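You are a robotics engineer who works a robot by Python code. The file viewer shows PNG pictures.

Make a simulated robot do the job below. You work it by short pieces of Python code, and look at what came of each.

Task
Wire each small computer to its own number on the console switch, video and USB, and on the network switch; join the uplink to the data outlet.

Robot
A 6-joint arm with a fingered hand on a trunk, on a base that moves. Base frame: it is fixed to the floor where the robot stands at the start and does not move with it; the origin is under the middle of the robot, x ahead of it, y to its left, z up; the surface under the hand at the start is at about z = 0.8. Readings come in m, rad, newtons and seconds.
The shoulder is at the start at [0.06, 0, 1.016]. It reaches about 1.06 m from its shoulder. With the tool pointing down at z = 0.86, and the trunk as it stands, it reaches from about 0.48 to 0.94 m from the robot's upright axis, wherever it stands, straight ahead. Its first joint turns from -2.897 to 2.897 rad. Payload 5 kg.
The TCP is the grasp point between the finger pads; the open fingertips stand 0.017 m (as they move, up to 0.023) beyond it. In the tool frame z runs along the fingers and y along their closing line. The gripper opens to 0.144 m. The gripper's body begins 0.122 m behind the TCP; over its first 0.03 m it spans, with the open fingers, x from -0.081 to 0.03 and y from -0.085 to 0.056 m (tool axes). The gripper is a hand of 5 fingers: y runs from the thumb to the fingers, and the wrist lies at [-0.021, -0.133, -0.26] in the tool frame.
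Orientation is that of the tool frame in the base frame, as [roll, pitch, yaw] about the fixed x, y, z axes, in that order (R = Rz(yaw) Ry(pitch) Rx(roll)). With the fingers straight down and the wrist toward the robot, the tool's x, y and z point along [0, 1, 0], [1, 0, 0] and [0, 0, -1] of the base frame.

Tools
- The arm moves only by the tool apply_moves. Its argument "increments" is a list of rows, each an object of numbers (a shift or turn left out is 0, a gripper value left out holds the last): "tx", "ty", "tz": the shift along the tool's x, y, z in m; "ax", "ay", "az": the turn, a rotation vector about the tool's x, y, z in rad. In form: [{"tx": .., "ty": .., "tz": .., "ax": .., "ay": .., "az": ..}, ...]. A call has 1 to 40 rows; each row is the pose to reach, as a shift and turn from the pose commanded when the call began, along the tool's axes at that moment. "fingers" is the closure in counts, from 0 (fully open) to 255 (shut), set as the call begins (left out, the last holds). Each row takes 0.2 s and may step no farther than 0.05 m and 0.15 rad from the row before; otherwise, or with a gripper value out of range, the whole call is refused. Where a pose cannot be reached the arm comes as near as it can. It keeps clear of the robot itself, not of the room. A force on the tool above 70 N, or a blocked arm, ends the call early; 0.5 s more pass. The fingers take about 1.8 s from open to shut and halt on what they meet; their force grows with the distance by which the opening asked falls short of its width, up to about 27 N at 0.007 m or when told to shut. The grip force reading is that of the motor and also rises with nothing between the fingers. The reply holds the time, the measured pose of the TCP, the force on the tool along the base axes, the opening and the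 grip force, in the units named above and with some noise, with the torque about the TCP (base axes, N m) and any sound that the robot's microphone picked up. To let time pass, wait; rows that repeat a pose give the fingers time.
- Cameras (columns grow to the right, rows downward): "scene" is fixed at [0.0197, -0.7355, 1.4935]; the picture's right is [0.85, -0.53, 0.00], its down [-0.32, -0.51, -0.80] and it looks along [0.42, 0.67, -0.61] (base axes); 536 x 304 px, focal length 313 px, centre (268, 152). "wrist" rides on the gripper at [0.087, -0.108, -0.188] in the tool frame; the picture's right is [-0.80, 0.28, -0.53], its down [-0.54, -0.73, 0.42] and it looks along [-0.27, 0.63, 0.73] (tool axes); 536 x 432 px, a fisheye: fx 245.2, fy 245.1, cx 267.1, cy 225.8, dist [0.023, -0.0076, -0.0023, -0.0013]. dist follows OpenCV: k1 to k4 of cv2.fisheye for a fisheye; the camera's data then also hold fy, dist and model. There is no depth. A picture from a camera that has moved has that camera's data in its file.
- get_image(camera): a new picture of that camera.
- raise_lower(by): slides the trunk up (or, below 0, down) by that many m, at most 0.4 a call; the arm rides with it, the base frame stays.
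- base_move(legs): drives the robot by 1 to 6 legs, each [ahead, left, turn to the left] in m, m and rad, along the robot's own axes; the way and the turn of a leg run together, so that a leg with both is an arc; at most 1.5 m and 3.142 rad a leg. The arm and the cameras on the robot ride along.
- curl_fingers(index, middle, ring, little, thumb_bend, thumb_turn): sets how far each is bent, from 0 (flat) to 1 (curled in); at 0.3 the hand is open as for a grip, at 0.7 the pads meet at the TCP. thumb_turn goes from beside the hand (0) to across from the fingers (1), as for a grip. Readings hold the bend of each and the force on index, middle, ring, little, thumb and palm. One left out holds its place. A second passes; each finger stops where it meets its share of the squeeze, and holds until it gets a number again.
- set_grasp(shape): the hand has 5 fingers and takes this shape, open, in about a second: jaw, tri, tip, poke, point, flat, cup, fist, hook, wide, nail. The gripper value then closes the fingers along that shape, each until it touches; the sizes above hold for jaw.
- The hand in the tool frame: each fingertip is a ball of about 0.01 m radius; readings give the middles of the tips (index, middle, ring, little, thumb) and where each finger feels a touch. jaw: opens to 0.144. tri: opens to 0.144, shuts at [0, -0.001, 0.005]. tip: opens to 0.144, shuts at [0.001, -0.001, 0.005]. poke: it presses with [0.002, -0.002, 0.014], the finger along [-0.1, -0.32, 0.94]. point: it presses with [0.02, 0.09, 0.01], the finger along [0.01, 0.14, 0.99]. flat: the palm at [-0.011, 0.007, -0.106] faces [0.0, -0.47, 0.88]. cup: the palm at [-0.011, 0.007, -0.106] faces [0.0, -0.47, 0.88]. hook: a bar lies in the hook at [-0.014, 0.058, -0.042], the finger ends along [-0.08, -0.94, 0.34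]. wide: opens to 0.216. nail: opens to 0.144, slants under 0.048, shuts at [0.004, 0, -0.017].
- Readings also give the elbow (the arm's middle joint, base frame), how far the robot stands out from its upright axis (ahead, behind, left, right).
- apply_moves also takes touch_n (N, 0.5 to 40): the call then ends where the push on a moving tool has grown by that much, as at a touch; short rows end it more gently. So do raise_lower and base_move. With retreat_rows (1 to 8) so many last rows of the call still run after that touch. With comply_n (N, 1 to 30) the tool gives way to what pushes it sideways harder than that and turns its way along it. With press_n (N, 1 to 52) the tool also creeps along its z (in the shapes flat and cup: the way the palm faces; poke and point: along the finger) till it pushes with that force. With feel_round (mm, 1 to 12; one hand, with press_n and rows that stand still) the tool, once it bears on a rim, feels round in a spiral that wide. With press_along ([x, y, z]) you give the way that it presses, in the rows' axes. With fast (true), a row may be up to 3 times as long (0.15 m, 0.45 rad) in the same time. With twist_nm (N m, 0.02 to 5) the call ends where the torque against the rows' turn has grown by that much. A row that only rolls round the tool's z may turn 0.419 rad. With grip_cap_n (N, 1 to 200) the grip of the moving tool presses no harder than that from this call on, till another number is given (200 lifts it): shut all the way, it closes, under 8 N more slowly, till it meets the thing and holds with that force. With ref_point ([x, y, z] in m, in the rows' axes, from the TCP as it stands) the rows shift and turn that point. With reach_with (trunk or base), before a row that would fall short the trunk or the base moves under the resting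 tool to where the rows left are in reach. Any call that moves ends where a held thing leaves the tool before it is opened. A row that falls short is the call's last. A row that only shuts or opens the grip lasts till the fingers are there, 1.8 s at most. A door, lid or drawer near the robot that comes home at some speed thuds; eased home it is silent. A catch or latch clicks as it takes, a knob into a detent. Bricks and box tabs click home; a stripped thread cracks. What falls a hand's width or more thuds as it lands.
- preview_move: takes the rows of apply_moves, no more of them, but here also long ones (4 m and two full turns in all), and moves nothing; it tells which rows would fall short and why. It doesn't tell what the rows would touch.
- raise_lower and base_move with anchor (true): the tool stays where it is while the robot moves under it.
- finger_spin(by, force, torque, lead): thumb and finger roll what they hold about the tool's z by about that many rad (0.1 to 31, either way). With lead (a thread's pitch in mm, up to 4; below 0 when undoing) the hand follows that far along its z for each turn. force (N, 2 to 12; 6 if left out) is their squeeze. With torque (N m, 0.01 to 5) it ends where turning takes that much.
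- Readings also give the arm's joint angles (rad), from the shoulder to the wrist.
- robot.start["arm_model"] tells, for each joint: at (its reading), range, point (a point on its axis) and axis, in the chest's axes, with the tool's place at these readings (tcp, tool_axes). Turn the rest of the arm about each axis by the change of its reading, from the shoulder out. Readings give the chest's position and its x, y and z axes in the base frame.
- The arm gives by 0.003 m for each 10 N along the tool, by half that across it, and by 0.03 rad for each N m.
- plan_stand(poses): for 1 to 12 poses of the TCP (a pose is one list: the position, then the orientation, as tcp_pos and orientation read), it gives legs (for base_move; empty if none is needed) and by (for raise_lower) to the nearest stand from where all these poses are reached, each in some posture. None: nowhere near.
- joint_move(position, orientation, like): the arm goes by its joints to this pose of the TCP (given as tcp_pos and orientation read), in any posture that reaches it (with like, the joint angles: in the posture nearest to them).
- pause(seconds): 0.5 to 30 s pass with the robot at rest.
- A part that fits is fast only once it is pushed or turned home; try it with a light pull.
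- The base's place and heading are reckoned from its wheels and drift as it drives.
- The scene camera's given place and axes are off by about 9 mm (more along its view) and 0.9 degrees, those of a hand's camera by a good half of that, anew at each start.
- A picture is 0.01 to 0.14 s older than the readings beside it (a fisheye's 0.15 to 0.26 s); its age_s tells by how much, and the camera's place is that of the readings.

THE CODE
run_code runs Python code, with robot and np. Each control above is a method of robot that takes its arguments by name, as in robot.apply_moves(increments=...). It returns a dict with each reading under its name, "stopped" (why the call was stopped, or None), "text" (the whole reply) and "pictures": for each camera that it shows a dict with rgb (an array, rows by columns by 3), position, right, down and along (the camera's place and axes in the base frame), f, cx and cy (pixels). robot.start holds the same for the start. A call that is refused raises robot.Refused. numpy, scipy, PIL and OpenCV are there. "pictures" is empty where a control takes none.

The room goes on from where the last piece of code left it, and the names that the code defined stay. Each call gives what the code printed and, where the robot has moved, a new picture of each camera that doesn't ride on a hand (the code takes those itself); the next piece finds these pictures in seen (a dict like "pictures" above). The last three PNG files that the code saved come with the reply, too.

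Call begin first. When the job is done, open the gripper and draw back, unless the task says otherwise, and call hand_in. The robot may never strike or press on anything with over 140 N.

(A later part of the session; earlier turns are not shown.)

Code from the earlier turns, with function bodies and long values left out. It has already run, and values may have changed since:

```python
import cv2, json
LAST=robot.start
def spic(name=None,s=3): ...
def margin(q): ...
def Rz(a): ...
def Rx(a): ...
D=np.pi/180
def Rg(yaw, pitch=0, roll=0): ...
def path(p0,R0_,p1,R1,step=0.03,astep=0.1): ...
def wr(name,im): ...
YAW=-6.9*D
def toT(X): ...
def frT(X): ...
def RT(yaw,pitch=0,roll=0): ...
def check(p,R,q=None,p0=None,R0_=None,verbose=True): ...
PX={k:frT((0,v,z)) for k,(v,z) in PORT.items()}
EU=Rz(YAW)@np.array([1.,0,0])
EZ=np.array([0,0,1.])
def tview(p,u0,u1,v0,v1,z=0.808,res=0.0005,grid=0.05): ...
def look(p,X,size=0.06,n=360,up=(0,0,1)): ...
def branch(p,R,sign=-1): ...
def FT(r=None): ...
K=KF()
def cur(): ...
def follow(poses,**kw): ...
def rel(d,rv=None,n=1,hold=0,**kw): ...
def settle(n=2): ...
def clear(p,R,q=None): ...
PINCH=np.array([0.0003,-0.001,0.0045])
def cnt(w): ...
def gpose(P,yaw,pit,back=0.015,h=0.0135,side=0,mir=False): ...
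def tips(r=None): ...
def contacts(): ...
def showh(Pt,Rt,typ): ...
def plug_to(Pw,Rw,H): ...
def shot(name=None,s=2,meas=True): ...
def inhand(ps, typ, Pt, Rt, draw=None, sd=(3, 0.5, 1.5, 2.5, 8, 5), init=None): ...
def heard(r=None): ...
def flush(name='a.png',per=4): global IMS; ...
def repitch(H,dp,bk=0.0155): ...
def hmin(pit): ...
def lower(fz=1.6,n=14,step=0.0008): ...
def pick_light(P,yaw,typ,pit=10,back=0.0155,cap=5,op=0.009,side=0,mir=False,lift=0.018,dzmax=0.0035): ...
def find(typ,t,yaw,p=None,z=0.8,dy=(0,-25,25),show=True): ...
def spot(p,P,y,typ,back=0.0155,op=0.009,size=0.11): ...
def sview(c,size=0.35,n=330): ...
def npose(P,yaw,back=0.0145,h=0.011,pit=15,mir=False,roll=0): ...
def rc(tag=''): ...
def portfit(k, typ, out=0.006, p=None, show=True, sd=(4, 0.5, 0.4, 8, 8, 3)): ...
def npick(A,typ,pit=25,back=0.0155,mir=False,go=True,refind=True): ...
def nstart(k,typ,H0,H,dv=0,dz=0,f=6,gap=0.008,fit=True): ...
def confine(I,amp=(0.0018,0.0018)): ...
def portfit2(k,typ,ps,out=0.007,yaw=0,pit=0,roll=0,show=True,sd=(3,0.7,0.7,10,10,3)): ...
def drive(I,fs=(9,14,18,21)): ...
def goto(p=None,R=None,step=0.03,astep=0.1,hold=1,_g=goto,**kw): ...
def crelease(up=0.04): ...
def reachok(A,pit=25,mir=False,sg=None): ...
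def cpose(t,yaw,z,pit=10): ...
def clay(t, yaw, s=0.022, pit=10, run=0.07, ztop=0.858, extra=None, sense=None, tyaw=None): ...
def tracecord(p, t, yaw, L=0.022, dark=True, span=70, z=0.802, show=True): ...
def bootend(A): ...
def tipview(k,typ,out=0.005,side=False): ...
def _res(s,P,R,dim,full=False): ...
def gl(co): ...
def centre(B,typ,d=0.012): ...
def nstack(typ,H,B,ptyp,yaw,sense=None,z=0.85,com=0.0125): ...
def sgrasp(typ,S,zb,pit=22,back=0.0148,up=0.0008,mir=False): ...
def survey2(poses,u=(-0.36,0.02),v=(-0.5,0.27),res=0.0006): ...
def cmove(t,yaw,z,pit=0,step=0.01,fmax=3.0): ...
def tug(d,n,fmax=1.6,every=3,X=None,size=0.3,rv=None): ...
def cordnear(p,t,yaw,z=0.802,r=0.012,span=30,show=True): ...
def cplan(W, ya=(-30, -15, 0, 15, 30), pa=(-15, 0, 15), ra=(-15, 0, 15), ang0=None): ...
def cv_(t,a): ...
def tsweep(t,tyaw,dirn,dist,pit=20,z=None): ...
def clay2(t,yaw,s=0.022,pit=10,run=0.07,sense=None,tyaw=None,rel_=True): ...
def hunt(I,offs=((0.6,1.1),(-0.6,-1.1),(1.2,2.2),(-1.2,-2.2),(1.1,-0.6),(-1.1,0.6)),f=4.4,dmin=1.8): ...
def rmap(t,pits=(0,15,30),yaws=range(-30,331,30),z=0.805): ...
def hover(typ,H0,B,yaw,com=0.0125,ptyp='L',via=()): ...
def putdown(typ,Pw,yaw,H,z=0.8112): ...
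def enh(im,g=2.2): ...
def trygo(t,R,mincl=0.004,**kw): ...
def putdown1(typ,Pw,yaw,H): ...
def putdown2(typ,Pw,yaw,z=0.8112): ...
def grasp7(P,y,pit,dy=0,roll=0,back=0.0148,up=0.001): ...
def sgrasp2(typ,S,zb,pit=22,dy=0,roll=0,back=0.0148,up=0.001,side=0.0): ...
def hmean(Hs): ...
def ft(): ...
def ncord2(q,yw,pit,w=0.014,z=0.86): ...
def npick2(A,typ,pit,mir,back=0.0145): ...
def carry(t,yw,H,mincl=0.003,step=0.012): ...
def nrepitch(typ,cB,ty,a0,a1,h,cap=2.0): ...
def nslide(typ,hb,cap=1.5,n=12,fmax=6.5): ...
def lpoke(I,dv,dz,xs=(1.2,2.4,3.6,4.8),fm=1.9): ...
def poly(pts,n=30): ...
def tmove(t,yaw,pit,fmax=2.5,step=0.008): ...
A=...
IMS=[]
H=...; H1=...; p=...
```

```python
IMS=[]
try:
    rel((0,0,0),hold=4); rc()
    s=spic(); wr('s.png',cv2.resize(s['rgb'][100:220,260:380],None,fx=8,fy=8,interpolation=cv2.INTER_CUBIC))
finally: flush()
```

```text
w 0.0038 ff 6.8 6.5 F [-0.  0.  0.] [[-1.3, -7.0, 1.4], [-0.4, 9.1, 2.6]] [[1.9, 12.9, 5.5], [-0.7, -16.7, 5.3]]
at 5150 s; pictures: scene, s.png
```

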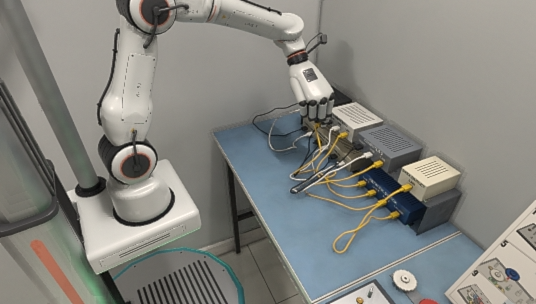

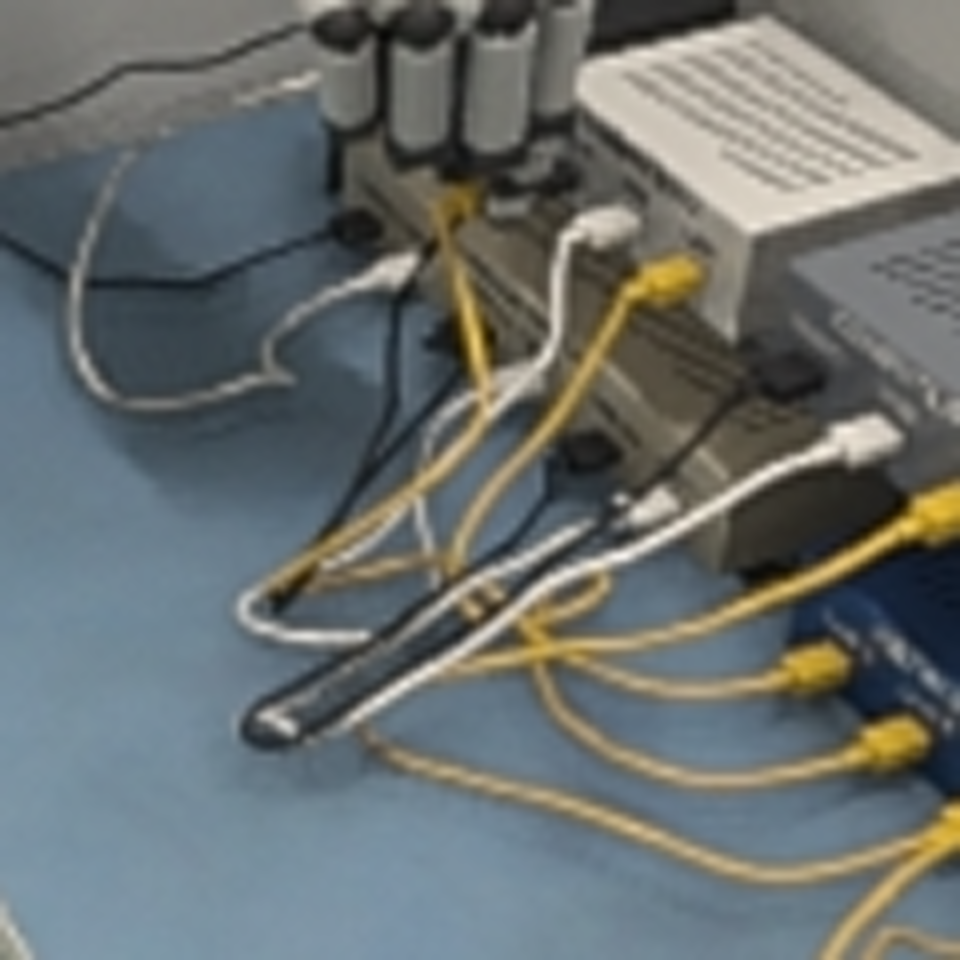

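```python
IMS=[]
try:
    H=hmean([H,H1])
    carry((-0.0150,-0.095,0.952),0,H,step=0.006); settle(1); rc()
    carry((-0.0150,-0.095,0.9455),0,H,step=0.003); p=shot(); IMS.append(look(p,PX['C2U']-EU*0.022+EZ*0.01,0.07,330)); sview(toT(PX['C2U'])+[-0.02,0,0.01],0.08)
    ok=lower(fz=1.0,n=9,step=0.0008); rc('rest'); bz=lambda:np.mean([(K.p+K.R@t)[2] for t in tips()])+max(FT()[2],0)/2200; print(ok,'ball z',round(bz(),4))
    p=shot(); IMS.append(look(p,PX['C2U']-EU*0.022+EZ*0.01,0.07,330))
    assert ok
    rel((0,0,0),hold=4,fingers=255,grip_cap_n=2.0,meas=False); rc('light')
    for i in range(10):
        if bz()<0.9418: break
        rel((0,0,-0.001),hold=2,meas=False); rc('z %.4f'%bz())
        if FT()[2]>4.5 or contacts() is None: break
    p=shot(); IMS.append(look(p,PX['C2U']-EU*0.022+EZ*0.01,0.07,330)); sview(toT(PX['C2U'])+[-0.02,0,0.01],0.08)
finally: flush(per=5)
```

```text
w 0.0038 ff 6.8 6.3 F [-0.7  0.4 -0.4] [[-1.7, -6.7, 1.9], [0.2, 9.0, 2.9]] [[1.9, 12.9, 5.5], [-0.7, -16.7, 5.3]]
rest w 0.0059 ff 5.1 4.5 F [ 0.1 -0.1  1.1] [[-1.0, -6.4, 1.6], [0.6, 8.2, 2.1]] [[1.9, 12.9, 5.5], [-0.9, -16.4, 4.8]]
True ball z 0.9465
light w 0.0039 ff 4.3 3.9 F [-0.2 -0.3  0.5] [[-0.2, -8.1, -0.3], [1.1, 8.0, 3.0]] [[1.4, 13.9, 6.9], [-0.9, -16.4, 4.8]]
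z 0.9448 w 0.0039 ff 4.4 4.3 F [-0.8 -0.1  1.7] [[-0.4, -8.2, -0.5], [0.9, 8.2, 2.6]] [[1.4, 13.9, 6.9], [-0.9, -16.4, 4.8]]
z 0.9437 w 0.0039 ff 4.2 4.8 F [-1.2  0.7  2.8] [[-0.4, -8.7, 0.3], [1.2, 9.0, 1.1]] [[1.4, 13.9, 6.9], [-1.3, -16.6, 5.9]]
z 0.9425 w 0.0039 ff 4.2 4.9 F [-1.1  0.5  2.2] [[0.2, -8.2, -0.1], [1.1, 8.6, 1.1]] [[1.4, 13.9, 6.9], [-1.3, -16.6, 5.9]]
z 0.9419 w 0.0039 ff 4.4 5.0 F [-0.7  0.9  2.8] [[-1.4, -7.2, 0.4], [1.8, 8.7, 1.4]] [[2.1, 13.1, 6.8], [-1.3, -16.6, 5.9]]
z 0.9412 w 0.0039 ff 4.2 5.3 F [-1.6  0.7  3.6] [[-0.9, -6.5, 0.0], [1.5, 8.1, 1.4]] [[2.1, 13.1, 6.8], [-1.3, -16.6, 5.9]]
at 5167 s; pictures: scene, a.png
```

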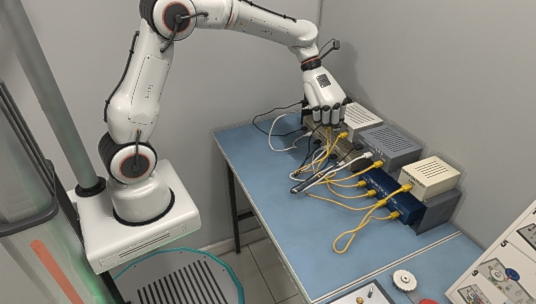

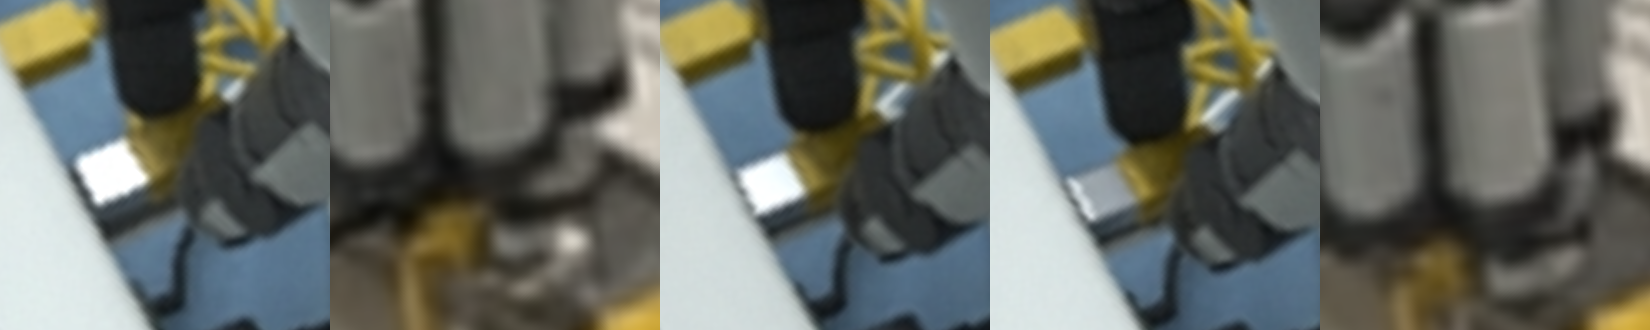

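```python
IMS=[]
try:
    for dp in (0,-15):
        Hi=repitch(H,dp,bk=0.014); H1=inhand([p],'L',*Hi,IMS,sd=(1.5,0.5,2.5,3,12,3)); showh(*H1,'L')
        Pw=p['tcp']+p['R']@H1[0]; print(toT(Pw),'world pitch up %.1f'%(np.arcsin((p['R']@H1[1])[2,0])/D))
    IMS.append(enh(look(p,PX['C2U']-EU*0.022+EZ*0.01,0.045,330)))
finally: flush()
```

```text
nose [22.7 -2.9 17.7] roll 3.2 yaw 4.6 pitch 21.2 contacts in plug [[-13.2, -6.8, 2.5], [-12.2, 6.5, 1.1]]
[-0.016  -0.0938  0.9365] world pitch up -10.3
  nose [22.7 -2.9 17.8] roll 3.8 yaw 4.7 pitch 21.1 contacts in plug [[-13.2, -6.7, 2.8], [-12.2, 6.6, 1.2]]
[-0.016  -0.0938  0.9364] world pitch up -10.2
at 5167 s; pictures: a.png
```

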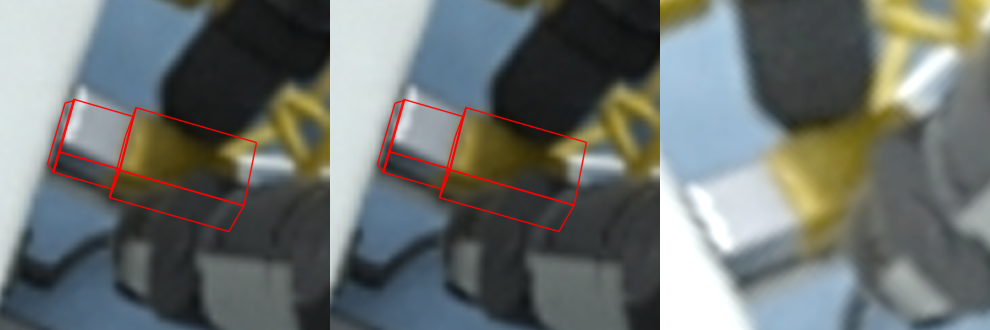

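```python
IMS=[]
try:
    rel((0,0,0.0005),hold=5,fingers=255,grip_cap_n=10,meas=False); rc('10')
    rel((0,0,0),hold=4,fingers=255,grip_cap_n=20,meas=False); rc('20')
    assert contacts() is not None
    rel((-0.001,0,0.003),n=3,hold=2); rc('up3')
    if LAST['finger forces'][0]>8:
        rel((-0.012,0,0.008),n=3,hold=2); rc('up')
    p=shot()
    for dp in (0,10):
        Hi=repitch((H[0]-[0,0,0.004],H[1]),dp,bk=0.014); H1=inhand([p],'L',*Hi,IMS,sd=(1.5,0.5,2.5,3,12,3)); showh(*H1,'L')
    IMS.append(enh(look(p,K.p+K.R@H1[0],0.05,330))); sview(toT(K.p),0.08)
finally: flush()
```

```text
10 w 0.0044 ff 11.7 12.4 F [-1.1  0.8  3.3] [[0.0, -7.9, 0.3], [1.5, 7.1, 1.4]] [[0.5, 12.9, 6.2], [-1.3, -16.6, 5.9]]
20 w 0.0033 ff 20.8 21.1 F [-0.8  0.4  3.1] [[-1.0, -8.4, 1.3], [2.5, 6.0, 1.5]] [[4.6, 13.3, 5.7], [-1.2, -15.5, 5.6]]
up3 w 0.0028 ff 10.0 10.0 F [-0.7  0.7  0.9] [[1.1, -8.4, 1.5], [-0.8, 7.7, 2.9]] [[1.1, 13.0, 5.5], [2.1, -16.5, 5.1]]
up w 0.0023 ff 10.1 8.9 F [-0.4  0.1  0.3] [[0.4, -6.6, 2.2], [-0.1, 7.9, 4.3]] [[1.1, 13.0, 5.5], [1.3, -16.2, 4.9]]
  nose [25.3 -2.  14.1] roll -4.1 yaw 1.2 pitch 18.1 contacts in plug [[-13.9, -7.4, -1.9], [-13.8, 7.0, -1.2]]
  nose [25.1 -1.7 14.5] roll -4.5 yaw 0.7 pitch 18.8 contacts in plug [[-13.7, -7.4, -1.8], [-13.8, 7.1, -0.9]]
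at 5172 s; pictures: scene, a.png
```

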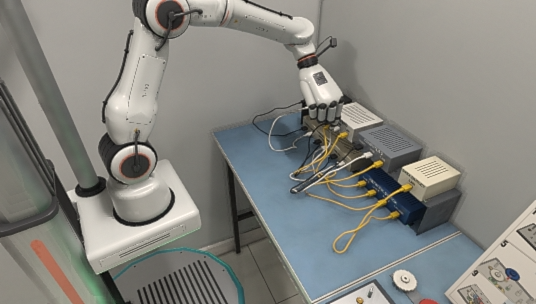

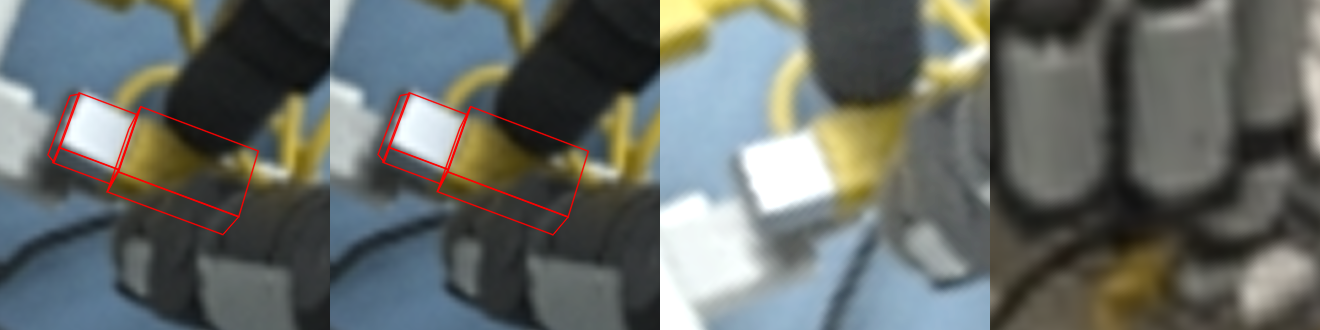

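```python
IMS=[]
try:
    Hc=H
    ps=[]; p0,R0_=cur()
    for t in ((-0.08,-0.075,0.955),(-0.15,-0.045,0.91),(-0.195,-0.025,0.85),(-0.205,-0.02,0.822)):
        g,Rp=plug_to(frT(t),Rz(YAW),Hc); ps+=path(p0,R0_,g,Rp,0.014,0.07); p0,R0_=g,Rp
    r=follow(ps+[ps[-1]]); rc(); print(heard())
    p=shot(); H1=inhand([p],'L',*H,IMS,sd=(1.5,0.5,2.5,3,12,3)); showh(*H1,'L'); IMS.append(enh(look(p,K.p+K.R@H1[0],0.05,330))); sview(toT(K.p),0.08); sview((-0.18,-0.06,0.84),0.35)
finally: flush()
```

```text
w 0.0034 ff 10.5 9.3 F [0.  0.7 0.8] [[0.2, -7.8, 1.2], [-0.4, 7.1, 5.2]] [[1.0, 12.8, 6.3], [-1.0, -16.4, 4.2]]
[]
  nose [24.4 -2.7 16.9] roll -3.9 yaw 2.9 pitch 8.6 contacts in plug [[-13.5, -6.9, 5.5], [-13.5, 7.5, 4.8]]
at 5178 s; pictures: scene, a.png
```

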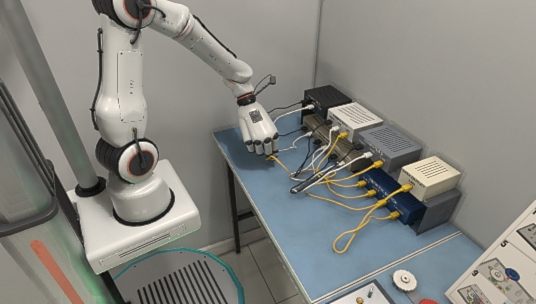

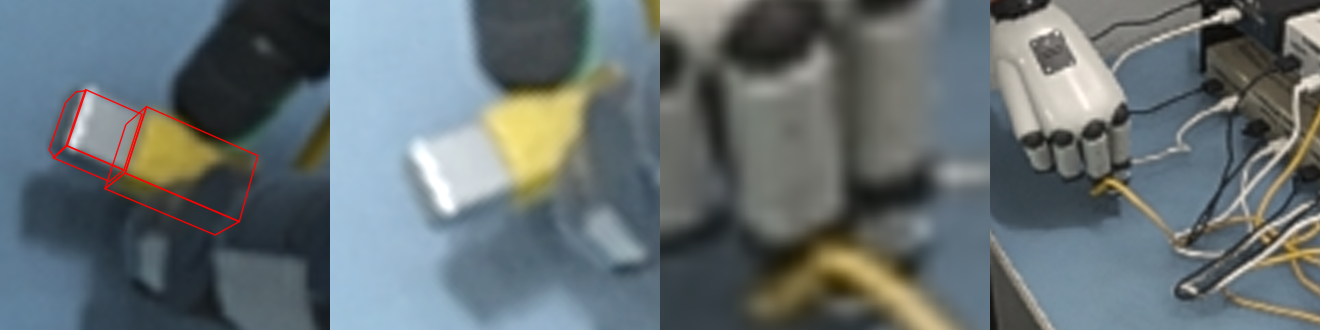

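```python
IMS=[]
s=spic(); wr('s.png',cv2.resize(s['rgb'][110:220,240:370],None,fx=8,fy=8,interpolation=cv2.INTER_CUBIC))
wr('w.png',cv2.resize(p['rgb'],None,fx=2,fy=2,interpolation=cv2.INTER_CUBIC))
wr('t.png',enh(tview(p,-0.36,-0.02,-0.3,0.12,z=0.803,res=0.0005)))
```

```text
at 5178 s; pictures: s.png, w.png, t.png
```

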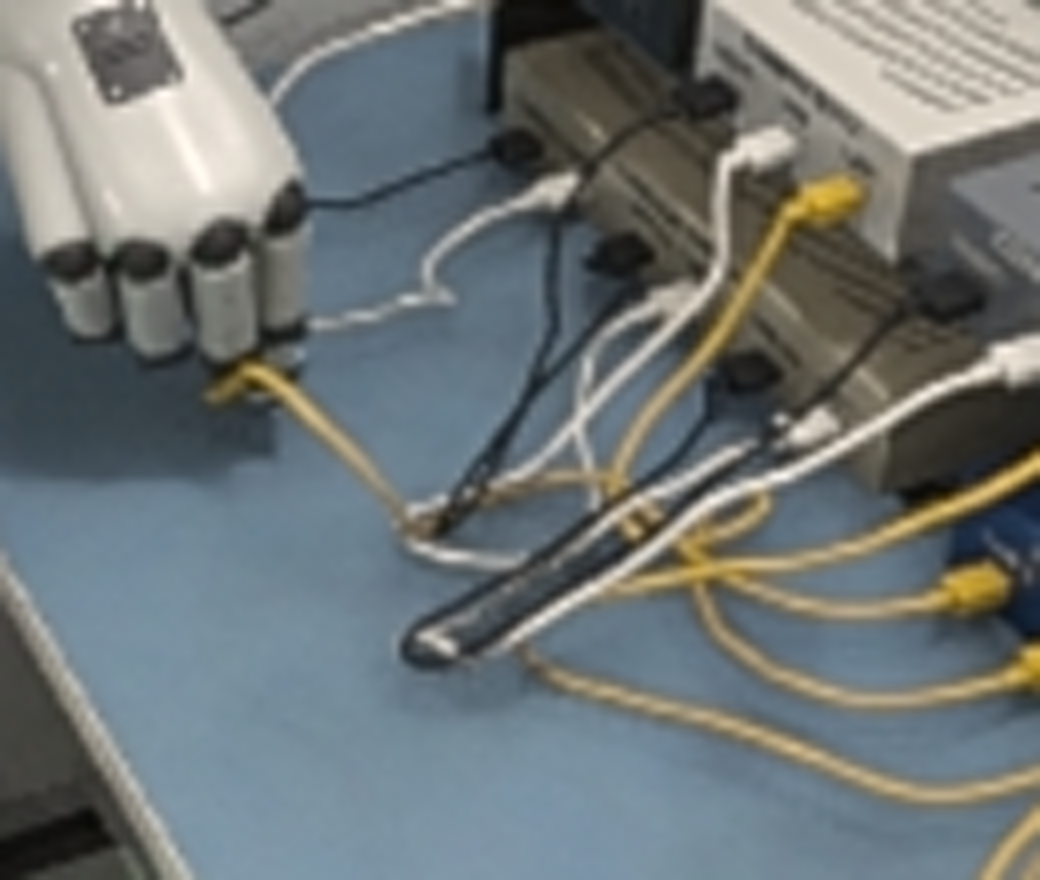

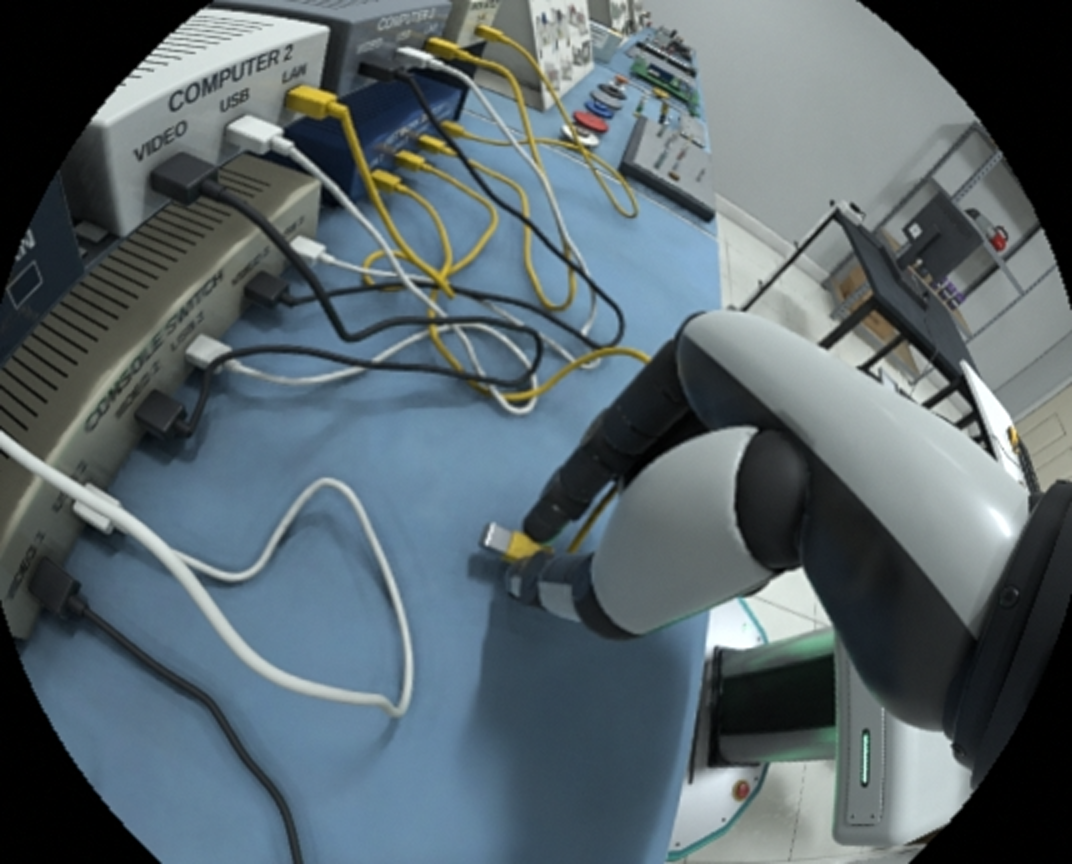

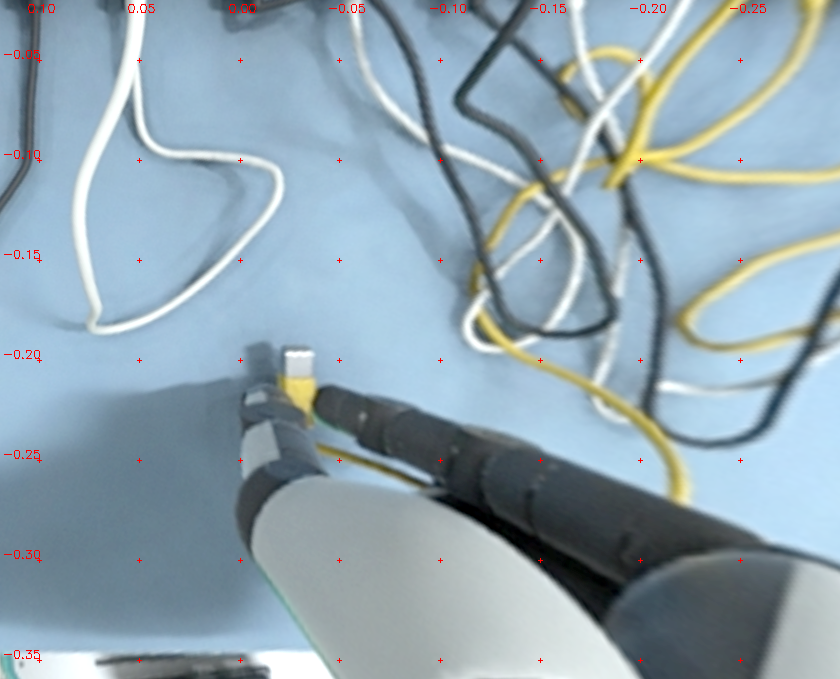

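```python
def rolled(t,hd,roll,H):
    return plug_to(frT(t),Rz(YAW+hd*D)@Rx(roll*D),H)
for v in (-0.16,-0.2,-0.24):
    for roll in (0,15,25,32):
        for pit in (10,20):
            R=Rz(YAW-90*D)@Rx(roll*D)@Rg(0,pit*D); g=frT((-0.349,v,0.807))-R@PINCH; q=branch(g,R,1)
            print(v,roll,pit,'thumb dir',np.round(-R[:,1]@Rz(YAW),2),None if q is None else (np.round(q,2),round(margin(q),2)))
print(np.allclose(RT(-90,10),Rz(YAW-90*D)@Rg(0,10*D)))
```

```text
-0.16 0 10 thumb dir [1. 0. 0.] (array([ 0.15,  0.27,  0.  ,  2.15, -0.65,  1.64,  2.77]), np.float64(0.24))
-0.16 0 20 thumb dir [1. 0. 0.] (array([ 0.05,  0.31,  0.  ,  2.15, -0.73,  1.65,  2.97]), np.float64(0.04))
-0.16 15 10 thumb dir [0.97 0.   0.26] (array([ 0.16,  0.05,  0.  ,  2.36, -0.54,  1.33,  2.92]), np.float64(0.08))
-0.16 15 20 thumb dir [0.97 0.   0.26] (array([ 0.04,  0.1 ,  0.  ,  2.35, -0.64,  1.35, -3.11]), np.float64(-0.11))
-0.16 25 10 thumb dir [0.91 0.   0.42] (array([ 0.16, -0.1 ,  0.  ,  2.5 , -0.48,  1.12,  3.01]), np.float64(-0.01))
-0.16 25 20 thumb dir [0.91 0.   0.42] (array([ 0.02, -0.04,  0.  ,  2.48, -0.62,  1.15, -2.97]), np.float64(0.04))
-0.16 32 10 thumb dir [0.85 0.   0.53] (array([ 0.16, -0.2 ,  0.  ,  2.6 , -0.45,  0.98,  3.08]), np.float64(-0.07))
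-0.16 32 20 thumb dir [0.85 0.   0.53] (array([ 0.01, -0.13,  0.  ,  2.58, -0.62,  1.02, -2.85]), np.float64(-0.01))
-0.2 0 10 thumb dir [1. 0. 0.] (array([ 0.24,  0.28,  0.  ,  2.14, -0.7 ,  1.63,  2.71]), np.float64(0.29))
-0.2 0 20 thumb dir [1. 0. 0.] (array([ 0.14,  0.3 ,  0.  ,  2.16, -0.78,  1.63,  2.92]), np.float64(0.08))
-0.2 15 10 thumb dir [0.97 0.   0.26] (array([ 0.27,  0.06,  0.  ,  2.35, -0.58,  1.31,  2.84]), np.float64(0.16))
-0.2 15 20 thumb dir [0.97 0.   0.26] (array([ 0.15,  0.09,  0.  ,  2.35, -0.69,  1.32,  3.11]), np.float64(-0.11))
-0.2 25 10 thumb dir [0.91 0.   0.42] (array([ 0.29, -0.08,  0.  ,  2.49, -0.51,  1.1 ,  2.91]), np.float64(0.08))
-0.2 25 20 thumb dir [0.91 0.   0.42] (array([ 0.15, -0.04,  0.  ,  2.49, -0.65,  1.12, -3.05]), np.float64(-0.05))
-0.2 32 10 thumb dir [0.85 0.   0.53] (array([ 0.31, -0.18,  0.  ,  2.58, -0.46,  0.96,  2.96]), np.float64(-0.02))
-0.2 32 20 thumb dir [0.85 0.   0.53] (array([ 0.15, -0.13,  0.  ,  2.58, -0.64,  0.98, -2.95]), np.float64(-0.02))
-0.24 0 10 thumb dir [1. 0. 0.] (array([ 0.33,  0.29,  0.  ,  2.12, -0.75,  1.62,  2.65]), np.float64(0.35))
-0.24 0 20 thumb dir [1. 0. 0.] (array([ 0.23,  0.31,  0.  ,  2.15, -0.83,  1.61,  2.87]), np.float64(0.13))
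-0.24 15 10 thumb dir [0.97 0.   0.26] (array([ 0.37,  0.08,  0.  ,  2.32, -0.62,  1.3 ,  2.77]), np.float64(0.23))
-0.24 15 20 thumb dir [0.97 0.   0.26] (array([ 0.25,  0.1 ,  0.  ,  2.34, -0.73,  1.3 ,  3.04]), np.float64(-0.04))
-0.24 25 10 thumb dir [0.91 0.   0.42] (array([ 0.41, -0.06,  0.  ,  2.46, -0.53,  1.08,  2.82]), np.float64(0.11))
-0.24 25 20 thumb dir [0.91 0.   0.42] (array([ 0.27, -0.03,  0.  ,  2.48, -0.68,  1.09, -3.13]), np.float64(-0.13))
-0.24 32 10 thumb dir [0.85 0.   0.53] (array([ 0.44, -0.15,  0.  ,  2.56, -0.47,  0.93,  2.84]), np.float64(0.01))
-0.24 32 20 thumb dir [0.85 0.   0.53] (array([ 0.29, -0.12,  0.  ,  2.57, -0.66,  0.94, -3.05]), np.float64(-0.05))
True
at 5178 s; pictures: none, as the robot has not moved
```

```python
IMS=[]
try:
    H=H1
    carry((-0.25,-0.07,0.818),-30,H,step=0.008); rc()
    carry((-0.295,-0.17,0.815),-75,H,step=0.008); rc(); settle(1); sview((-0.26,-0.14,0.82),0.3)
    p=shot(); IMS.append(enh(tview(p,-0.37,-0.17,-0.29,-0.09,z=0.8,res=0.2/330*0.9999)))
    H1=inhand([p],'L',*H,IMS,sd=(1.5,0.5,2.5,3,12,3)); showh(*H1,'L')
finally: flush()
```

```text
STOP stopped in row 9: the held thing left the tool; the commanded pose is now the measured one
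Traceback (most recent call last):
  File "code479", line 4, in <module>
    carry((-0.25,-0.07,0.818),-30,H,step=0.008); rc()
    ~~~~~^^^^^^^^^^^^^^^^^^^^^^^^^^^^^^^^^^^^^^
  File "code364", line 4, in carry
    if contacts() is None: raise RuntimeError('lost')
                           ^^^^^^^^^^^^^^^^^^^^^^^^^^
RuntimeError: lost
at 5180 s; pictures: scene
```

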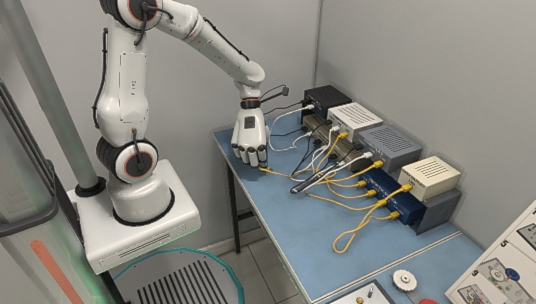

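```python
IMS=[]
try:
    rel((0,0,0.035),n=4); rel((-0.01,-0.02,0.0),n=2,fingers=cnt(0.024),grip_cap_n=5,hold=3); settle(1); p=shot()
    wr('t.png',enh(tview(p,-0.36,-0.12,-0.22,0.06,z=0.806,res=0.0004))); sview((-0.25,-0.08,0.81),0.25)
finally: flush()
```

```text
at 5184 s; pictures: scene, t.png, a.png
```

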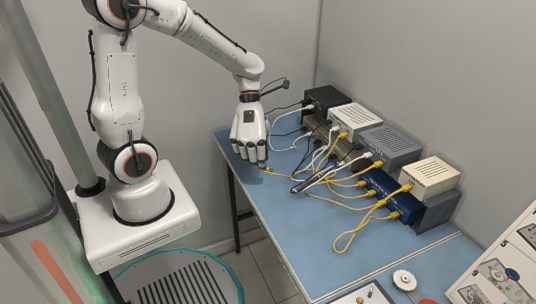

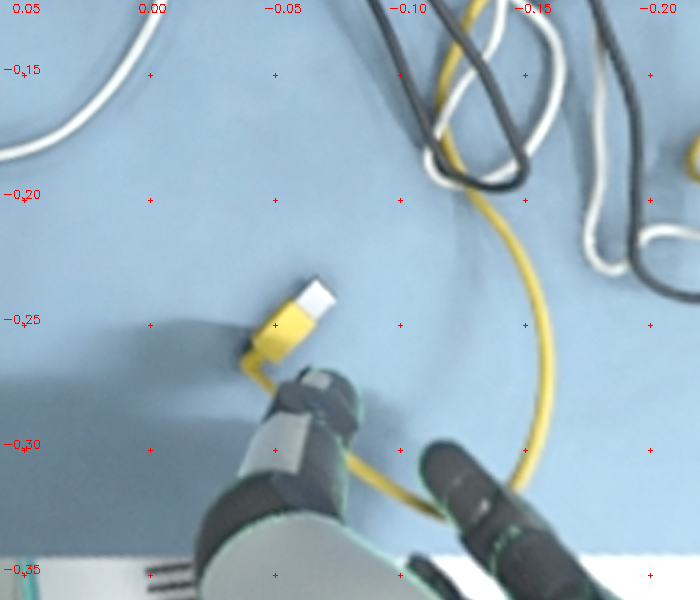

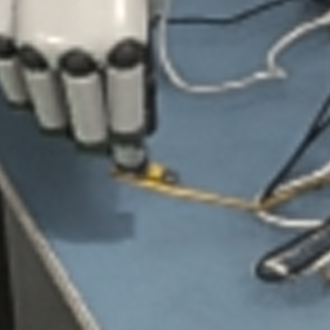

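```python
IMS=[]
try:
    A=find('L',(-0.245,-0.06),-42,p); f2=find('Ls',(-0.245,-0.06),-42,p)
    g,Rp=gpose(A[0],A[1],9,back=0.0155,h=hmin(9)); goto(g+[0,0,0.022],Rp,step=0.008,astep=0.06); settle(1); p=shot(); A=find('L',toT(A[0])[:2],A[1],p); IMS.append(enh(look(p,A[0]-Rz(YAW+A[1]*D)@[0.008,0,0],0.06,330)))
finally: flush()
```

```text
find L [-0.2434 -0.0617  0.8056] yaw -43.9 [0.18]
find Ls [-0.2437 -0.0624  0.807 ] yaw -44.7 [0.23]
find L [-0.2433 -0.0625  0.8056] yaw -44.9 [0.18]
at 5188 s; pictures: scene, a.png
```

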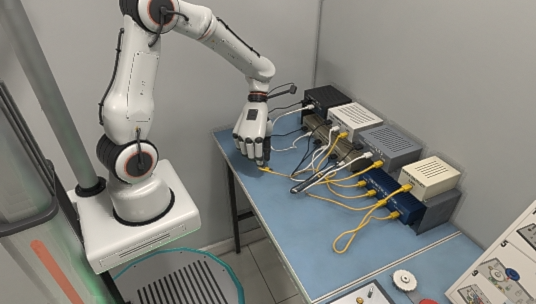

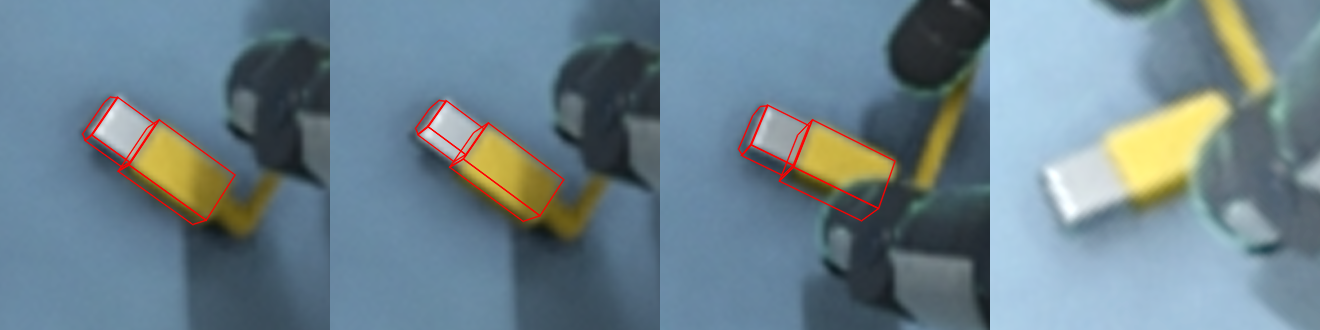

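```python
IMS=[]
try:
    H0=npick(A,'L',pit=5,back=0.0135)
    rel((0,0,0.02),n=3,hold=1); rc('lifted')
    carry((-0.245,-0.075,0.90),-45,H0); rc(); sview((-0.25,-0.12,0.85),0.33)
    carry((-0.27,-0.14,0.955),-70,H0); rc(); sview((-0.25,-0.12,0.86),0.33)
    carry((-0.325,-0.215,0.90),-90,H0); rc(); sview((-0.26,-0.15,0.85),0.33)
    carry((-0.322,-0.245,0.835),-90,H0); settle(1); rc(); sview((-0.26,-0.17,0.83),0.33)
    p=shot(); H=inhand([p],'L',*H0,IMS,sd=(2,0.5,1.2,2,8,3)); showh(*H,'L'); wr('t.png',enh(tview(p,-0.38,-0.14,-0.33,-0.05,z=0.8,res=0.0004)))
finally: flush()
```

```text
find L [-0.254  -0.0691  0.8056] yaw -111.6 [0.02]
ball h 10.8
down w 0.0251 ff 4.7 0.2 F [-1.7 -1.3  4.7] None [[3.8, 23.4, -16.5], [3.1, -23.8, -17.7]]
shut w 0.0 ff 0.0 0.1 F [-0.2  0.3  1.1] None [[5.5, 5.6, -17.9], [3.3, -10.1, -19.1]]
Traceback (most recent call last):
  File "code482", line 3, in <module>
    H0=npick(A,'L',pit=5,back=0.0135)
  File "code160", line 14, in npick
    if contacts() is None: raise RuntimeError('no contact')
                           ^^^^^^^^^^^^^^^^^^^^^^^^^^^^^^^^
RuntimeError: no contact
at 5210 s; pictures: scene, a.png
```

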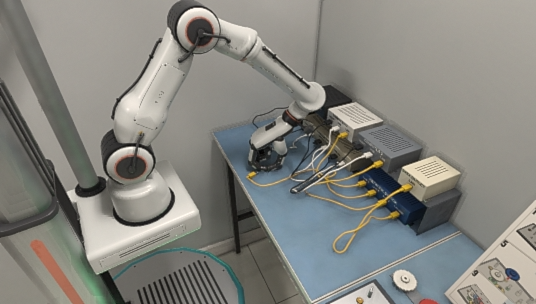

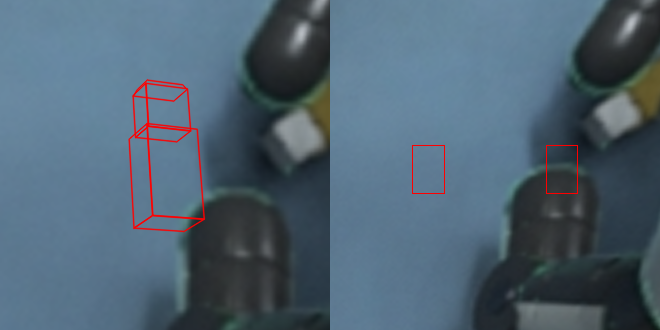

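```python
IMS=[]
try:
    rel((0,0,0.05),n=5,fingers=cnt(0.024),grip_cap_n=5); assert trygo((-0.27,-0.07,0.89),RT(-100,-5)); settle(1); p=shot()
    wr('t.png',enh(tview(p,-0.38,-0.14,-0.22,0.08,z=0.806,res=0.0004))); sview((-0.28,-0.08,0.81),0.25)
finally: flush()
```

```text
at 5214 s; pictures: scene, t.png, a.png
```

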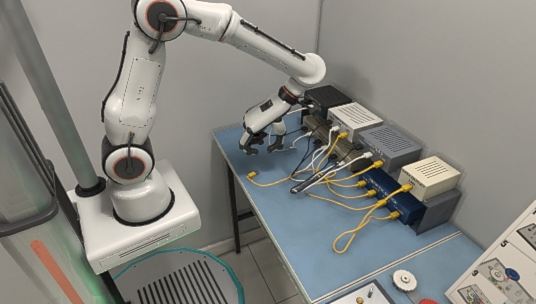

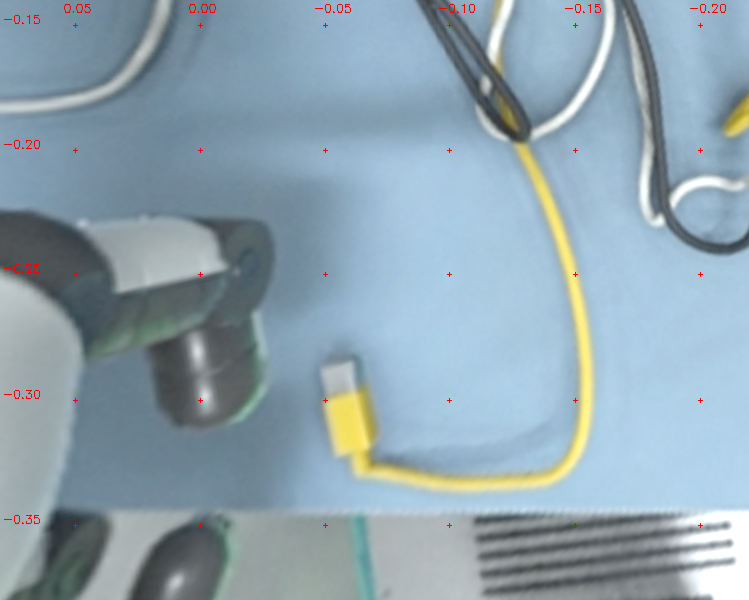

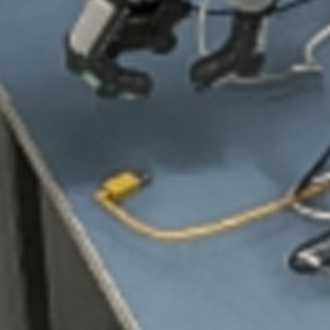

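```python
IMS=[]
try:
    A=find('L',(-0.297,-0.057),10,p); find('Ls',(-0.297,-0.057),10,p)
    for pit in (-10,-5,0,5):
        g,Rp=npose(*A,back=0.0135,pit=pit); qq=branch(g,Rp,1); print(pit,np.round(qq,2),round(margin(qq),2))
    g,Rp=npose(*A,back=0.0135,pit=-5); check(g+[0,0,0.06],Rp)
    goto(g+[0,0,0.07],Rp,step=0.015,astep=0.08); goto(g+[0,0,0.035],Rp,step=0.012); settle(1); p=shot(); A=find('L',toT(A[0])[:2],A[1],p,dy=(0,)); spot(p,*A,'L',back=0.0135)
finally: flush()
```

```text
find L [-0.2959 -0.0591  0.8056] yaw 11.5 [0.22]
find Ls [-0.2955 -0.0589  0.807 ] yaw 13.5 [0.3]
-10 [-0.31  0.13  0.    2.37 -1.03  1.28  1.85] 0.2
-5 [-0.33  0.08  0.    2.43 -1.05  1.21  1.97] 0.14
0 [-0.34  0.04  0.    2.49 -1.09  1.14  2.1 ] 0.08
5 [-0.36 -0.    0.    2.55 -1.14  1.08  2.23] 0.02
q [-0.33 -0.06  0.    2.39 -1.05  1.38  1.78] margin 0.17 jump 0.03 err 0.0001 {'table': 0.041, 'dev': 0.135, 'wall': 0.124, 'back': 0.208}
find L [-0.295  -0.0588  0.8056] yaw 12.4 [0.08]
at 5222 s; pictures: scene, a.png
```

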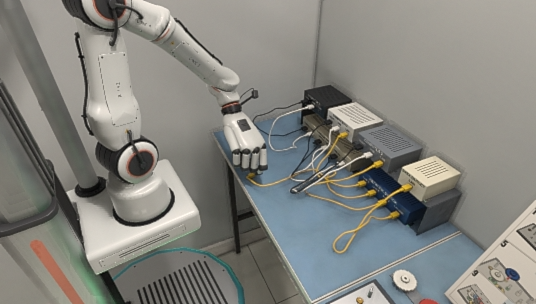

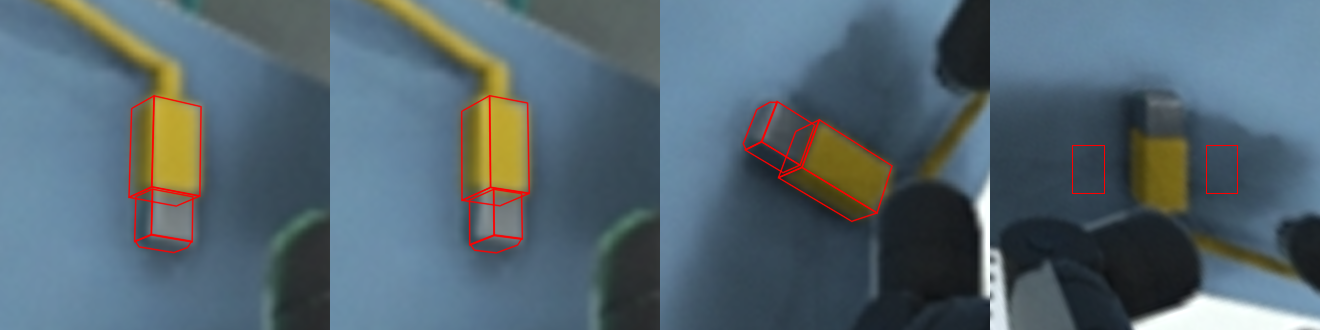

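```python
IMS=[]
try:
    H0=npick(A,'L',pit=-2,back=0.0135,refind=False)
    rel((0.005,0,0.02),n=3,hold=1); rc('lifted')
    carry((-0.265,-0.07,0.89),0,H0); rc()
    carry((-0.255,-0.12,0.97),-45,H0); rc(); sview((-0.25,-0.14,0.86),0.36)
    carry((-0.30,-0.21,0.92),-85,H0); rc(); sview((-0.26,-0.16,0.85),0.36)
    carry((-0.312,-0.27,0.835),-90,H0); settle(1); rc(); sview((-0.26,-0.18,0.83),0.36)
    p=shot(); H=inhand([p],'L',*H0,IMS,sd=(2,0.5,1.2,2,8,3)); showh(*H,'L'); wr('t.png',enh(tview(p,-0.38,-0.14,-0.36,-0.05,z=0.8,res=0.0004)))
finally: flush(per=5)
```

```text
ball h 12.0
down w 0.0243 ff 6.3 0.0 F [ 0.6 -1.2  5.8] None [[2.5, 22.6, -16.9], [3.0, -24.0, -18.2]]
shut w 0.0088 ff 21.8 18.5 F [-0.  -0.5  3.7] [[-2.1, -7.2, 3.3], [-2.0, 8.1, 4.0]] [[5.1, 13.1, -15.5], [3.3, -16.0, -18.0]]
  nose [ 29.3  -0.1 -11.6] roll -0.0 yaw -1.1 pitch -2.0 contacts in plug [[-14.8, -7.2, 2.4], [-16.5, 7.1, 4.0]]
lifted w 0.0083 ff 17.0 17.0 F [-0.3  0.3 -0.1] [[-3.4, -6.4, 2.2], [-1.9, 8.2, 4.2]] [[5.1, 13.1, -15.5], [3.3, -16.0, -18.0]]
 w 0.0083 ff 17.0 16.9 F [ 0.2 -0.2  0.9] [[-3.0, -7.0, 2.8], [-3.2, 8.0, 3.9]] [[5.1, 13.1, -15.5], [3.3, -16.0, -18.0]]
 w 0.0083 ff 17.0 17.0 F [0.3 0.2 0.5] [[-3.6, -6.8, 2.2], [-1.2, 7.5, 4.5]] [[5.1, 13.1, -15.5], [3.3, -16.0, -18.0]]
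 w 0.0084 ff 18.0 18.0 F [-0.6  0.  -0.6] [[-3.2, -6.5, 1.8], [-1.3, 8.3, 4.2]] [[5.1, 13.1, -15.5], [3.3, -16.0, -18.0]]
 w 0.0076 ff 17.1 16.9 F [-0.6 -0.3 -0.9] [[-1.4, -6.8, 1.5], [-1.6, 7.8, 4.4]] [[5.6, 12.9, -15.6], [4.6, -16.0, -18.9]]
  nose [29.  -1.4 -9.4] roll 0.5 yaw 0.3 pitch 3.9 contacts in plug [[-13.5, -6.5, 3.1], [-13.9, 7.3, 3.4]]
at 5251 s; pictures: scene, t.png, a.png
```

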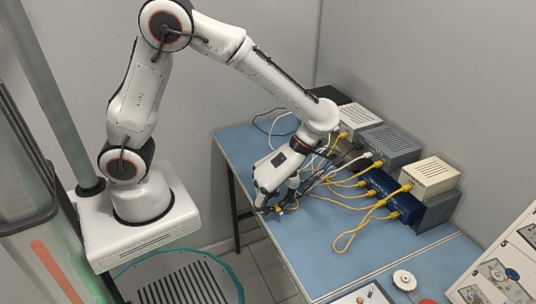

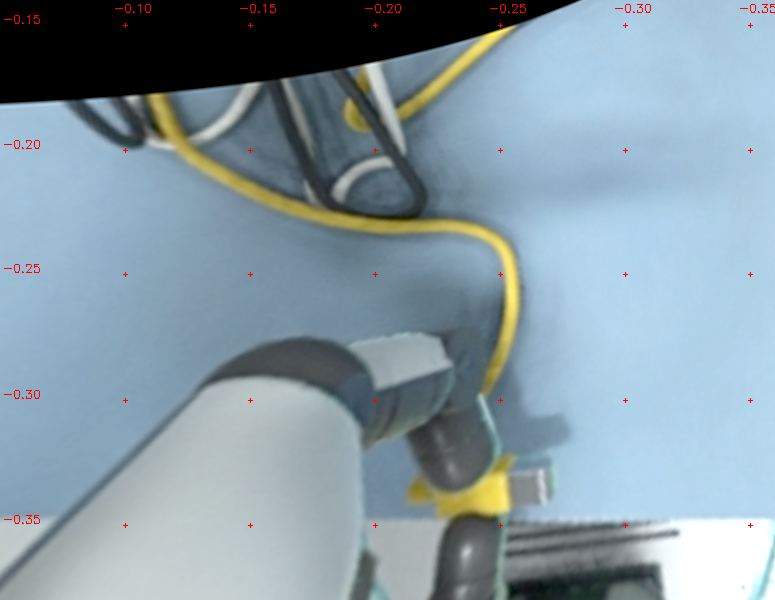

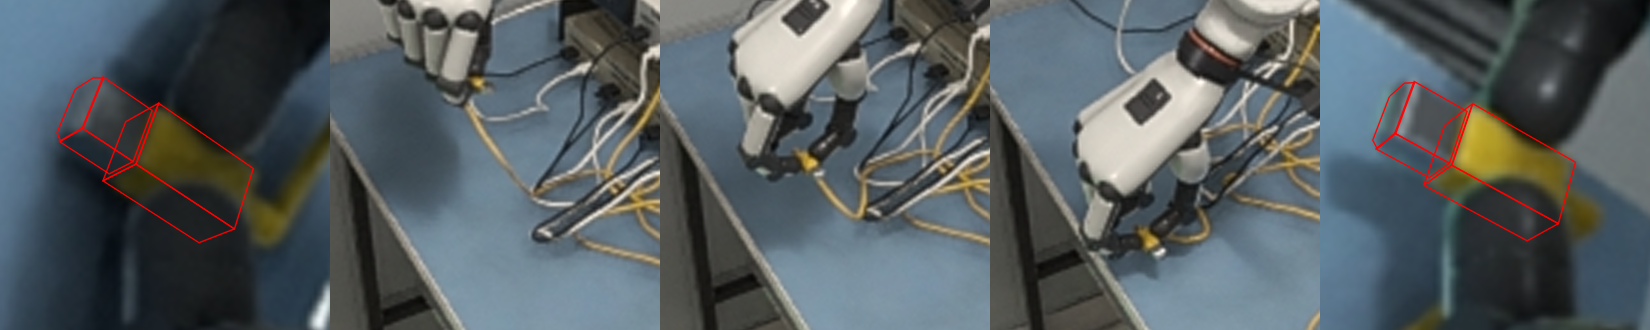

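```python
IMS=[]
try:
    carry((-0.322,-0.31,0.83),-95,H,step=0.008); rel((0,0,0),hold=2); rc()
    carry((-0.325,-0.34,0.825),-100,H,step=0.006); rel((0,0,0),hold=2); rc(); sview((-0.26,-0.22,0.82),0.33)
    carry((-0.318,-0.318,0.815),-95,H,step=0.006); settle(1); rc(); sview((-0.26,-0.22,0.82),0.33)
    p=shot(); H=inhand([p],'L',*H0,IMS,sd=(2,0.5,1.2,2,8,3)); showh(*H,'L'); wr('t.png',enh(tview(p,-0.38,-0.14,-0.38,-0.08,z=0.8,res=0.0004)))
finally: flush(per=5)
```

```text
w 0.0073 ff 17.0 17.0 F [-0.1 -0.1  0.3] [[-1.7, -6.7, 2.3], [-1.8, 7.3, 3.4]] [[5.6, 12.9, -15.6], [4.6, -16.0, -18.9]]
 w 0.0073 ff 17.0 16.9 F [ 0.  -0.  -0.4] [[-1.4, -6.6, 1.3], [-1.0, 8.7, 4.1]] [[5.6, 12.9, -15.6], [4.6, -16.0, -18.9]]
 w 0.0073 ff 17.0 17.0 F [-0.1 -0.3 -0.5] [[-1.2, -7.3, 1.7], [-2.0, 7.3, 4.0]] [[5.6, 12.9, -15.6], [4.6, -16.0, -18.9]]
  nose [29.4 -1.7 -9.8] roll 0.4 yaw 1.0 pitch 2.7 contacts in plug [[-14.0, -6.3, 2.2], [-13.8, 6.9, 3.8]]
at 5259 s; pictures: scene, t.png, a.png
```

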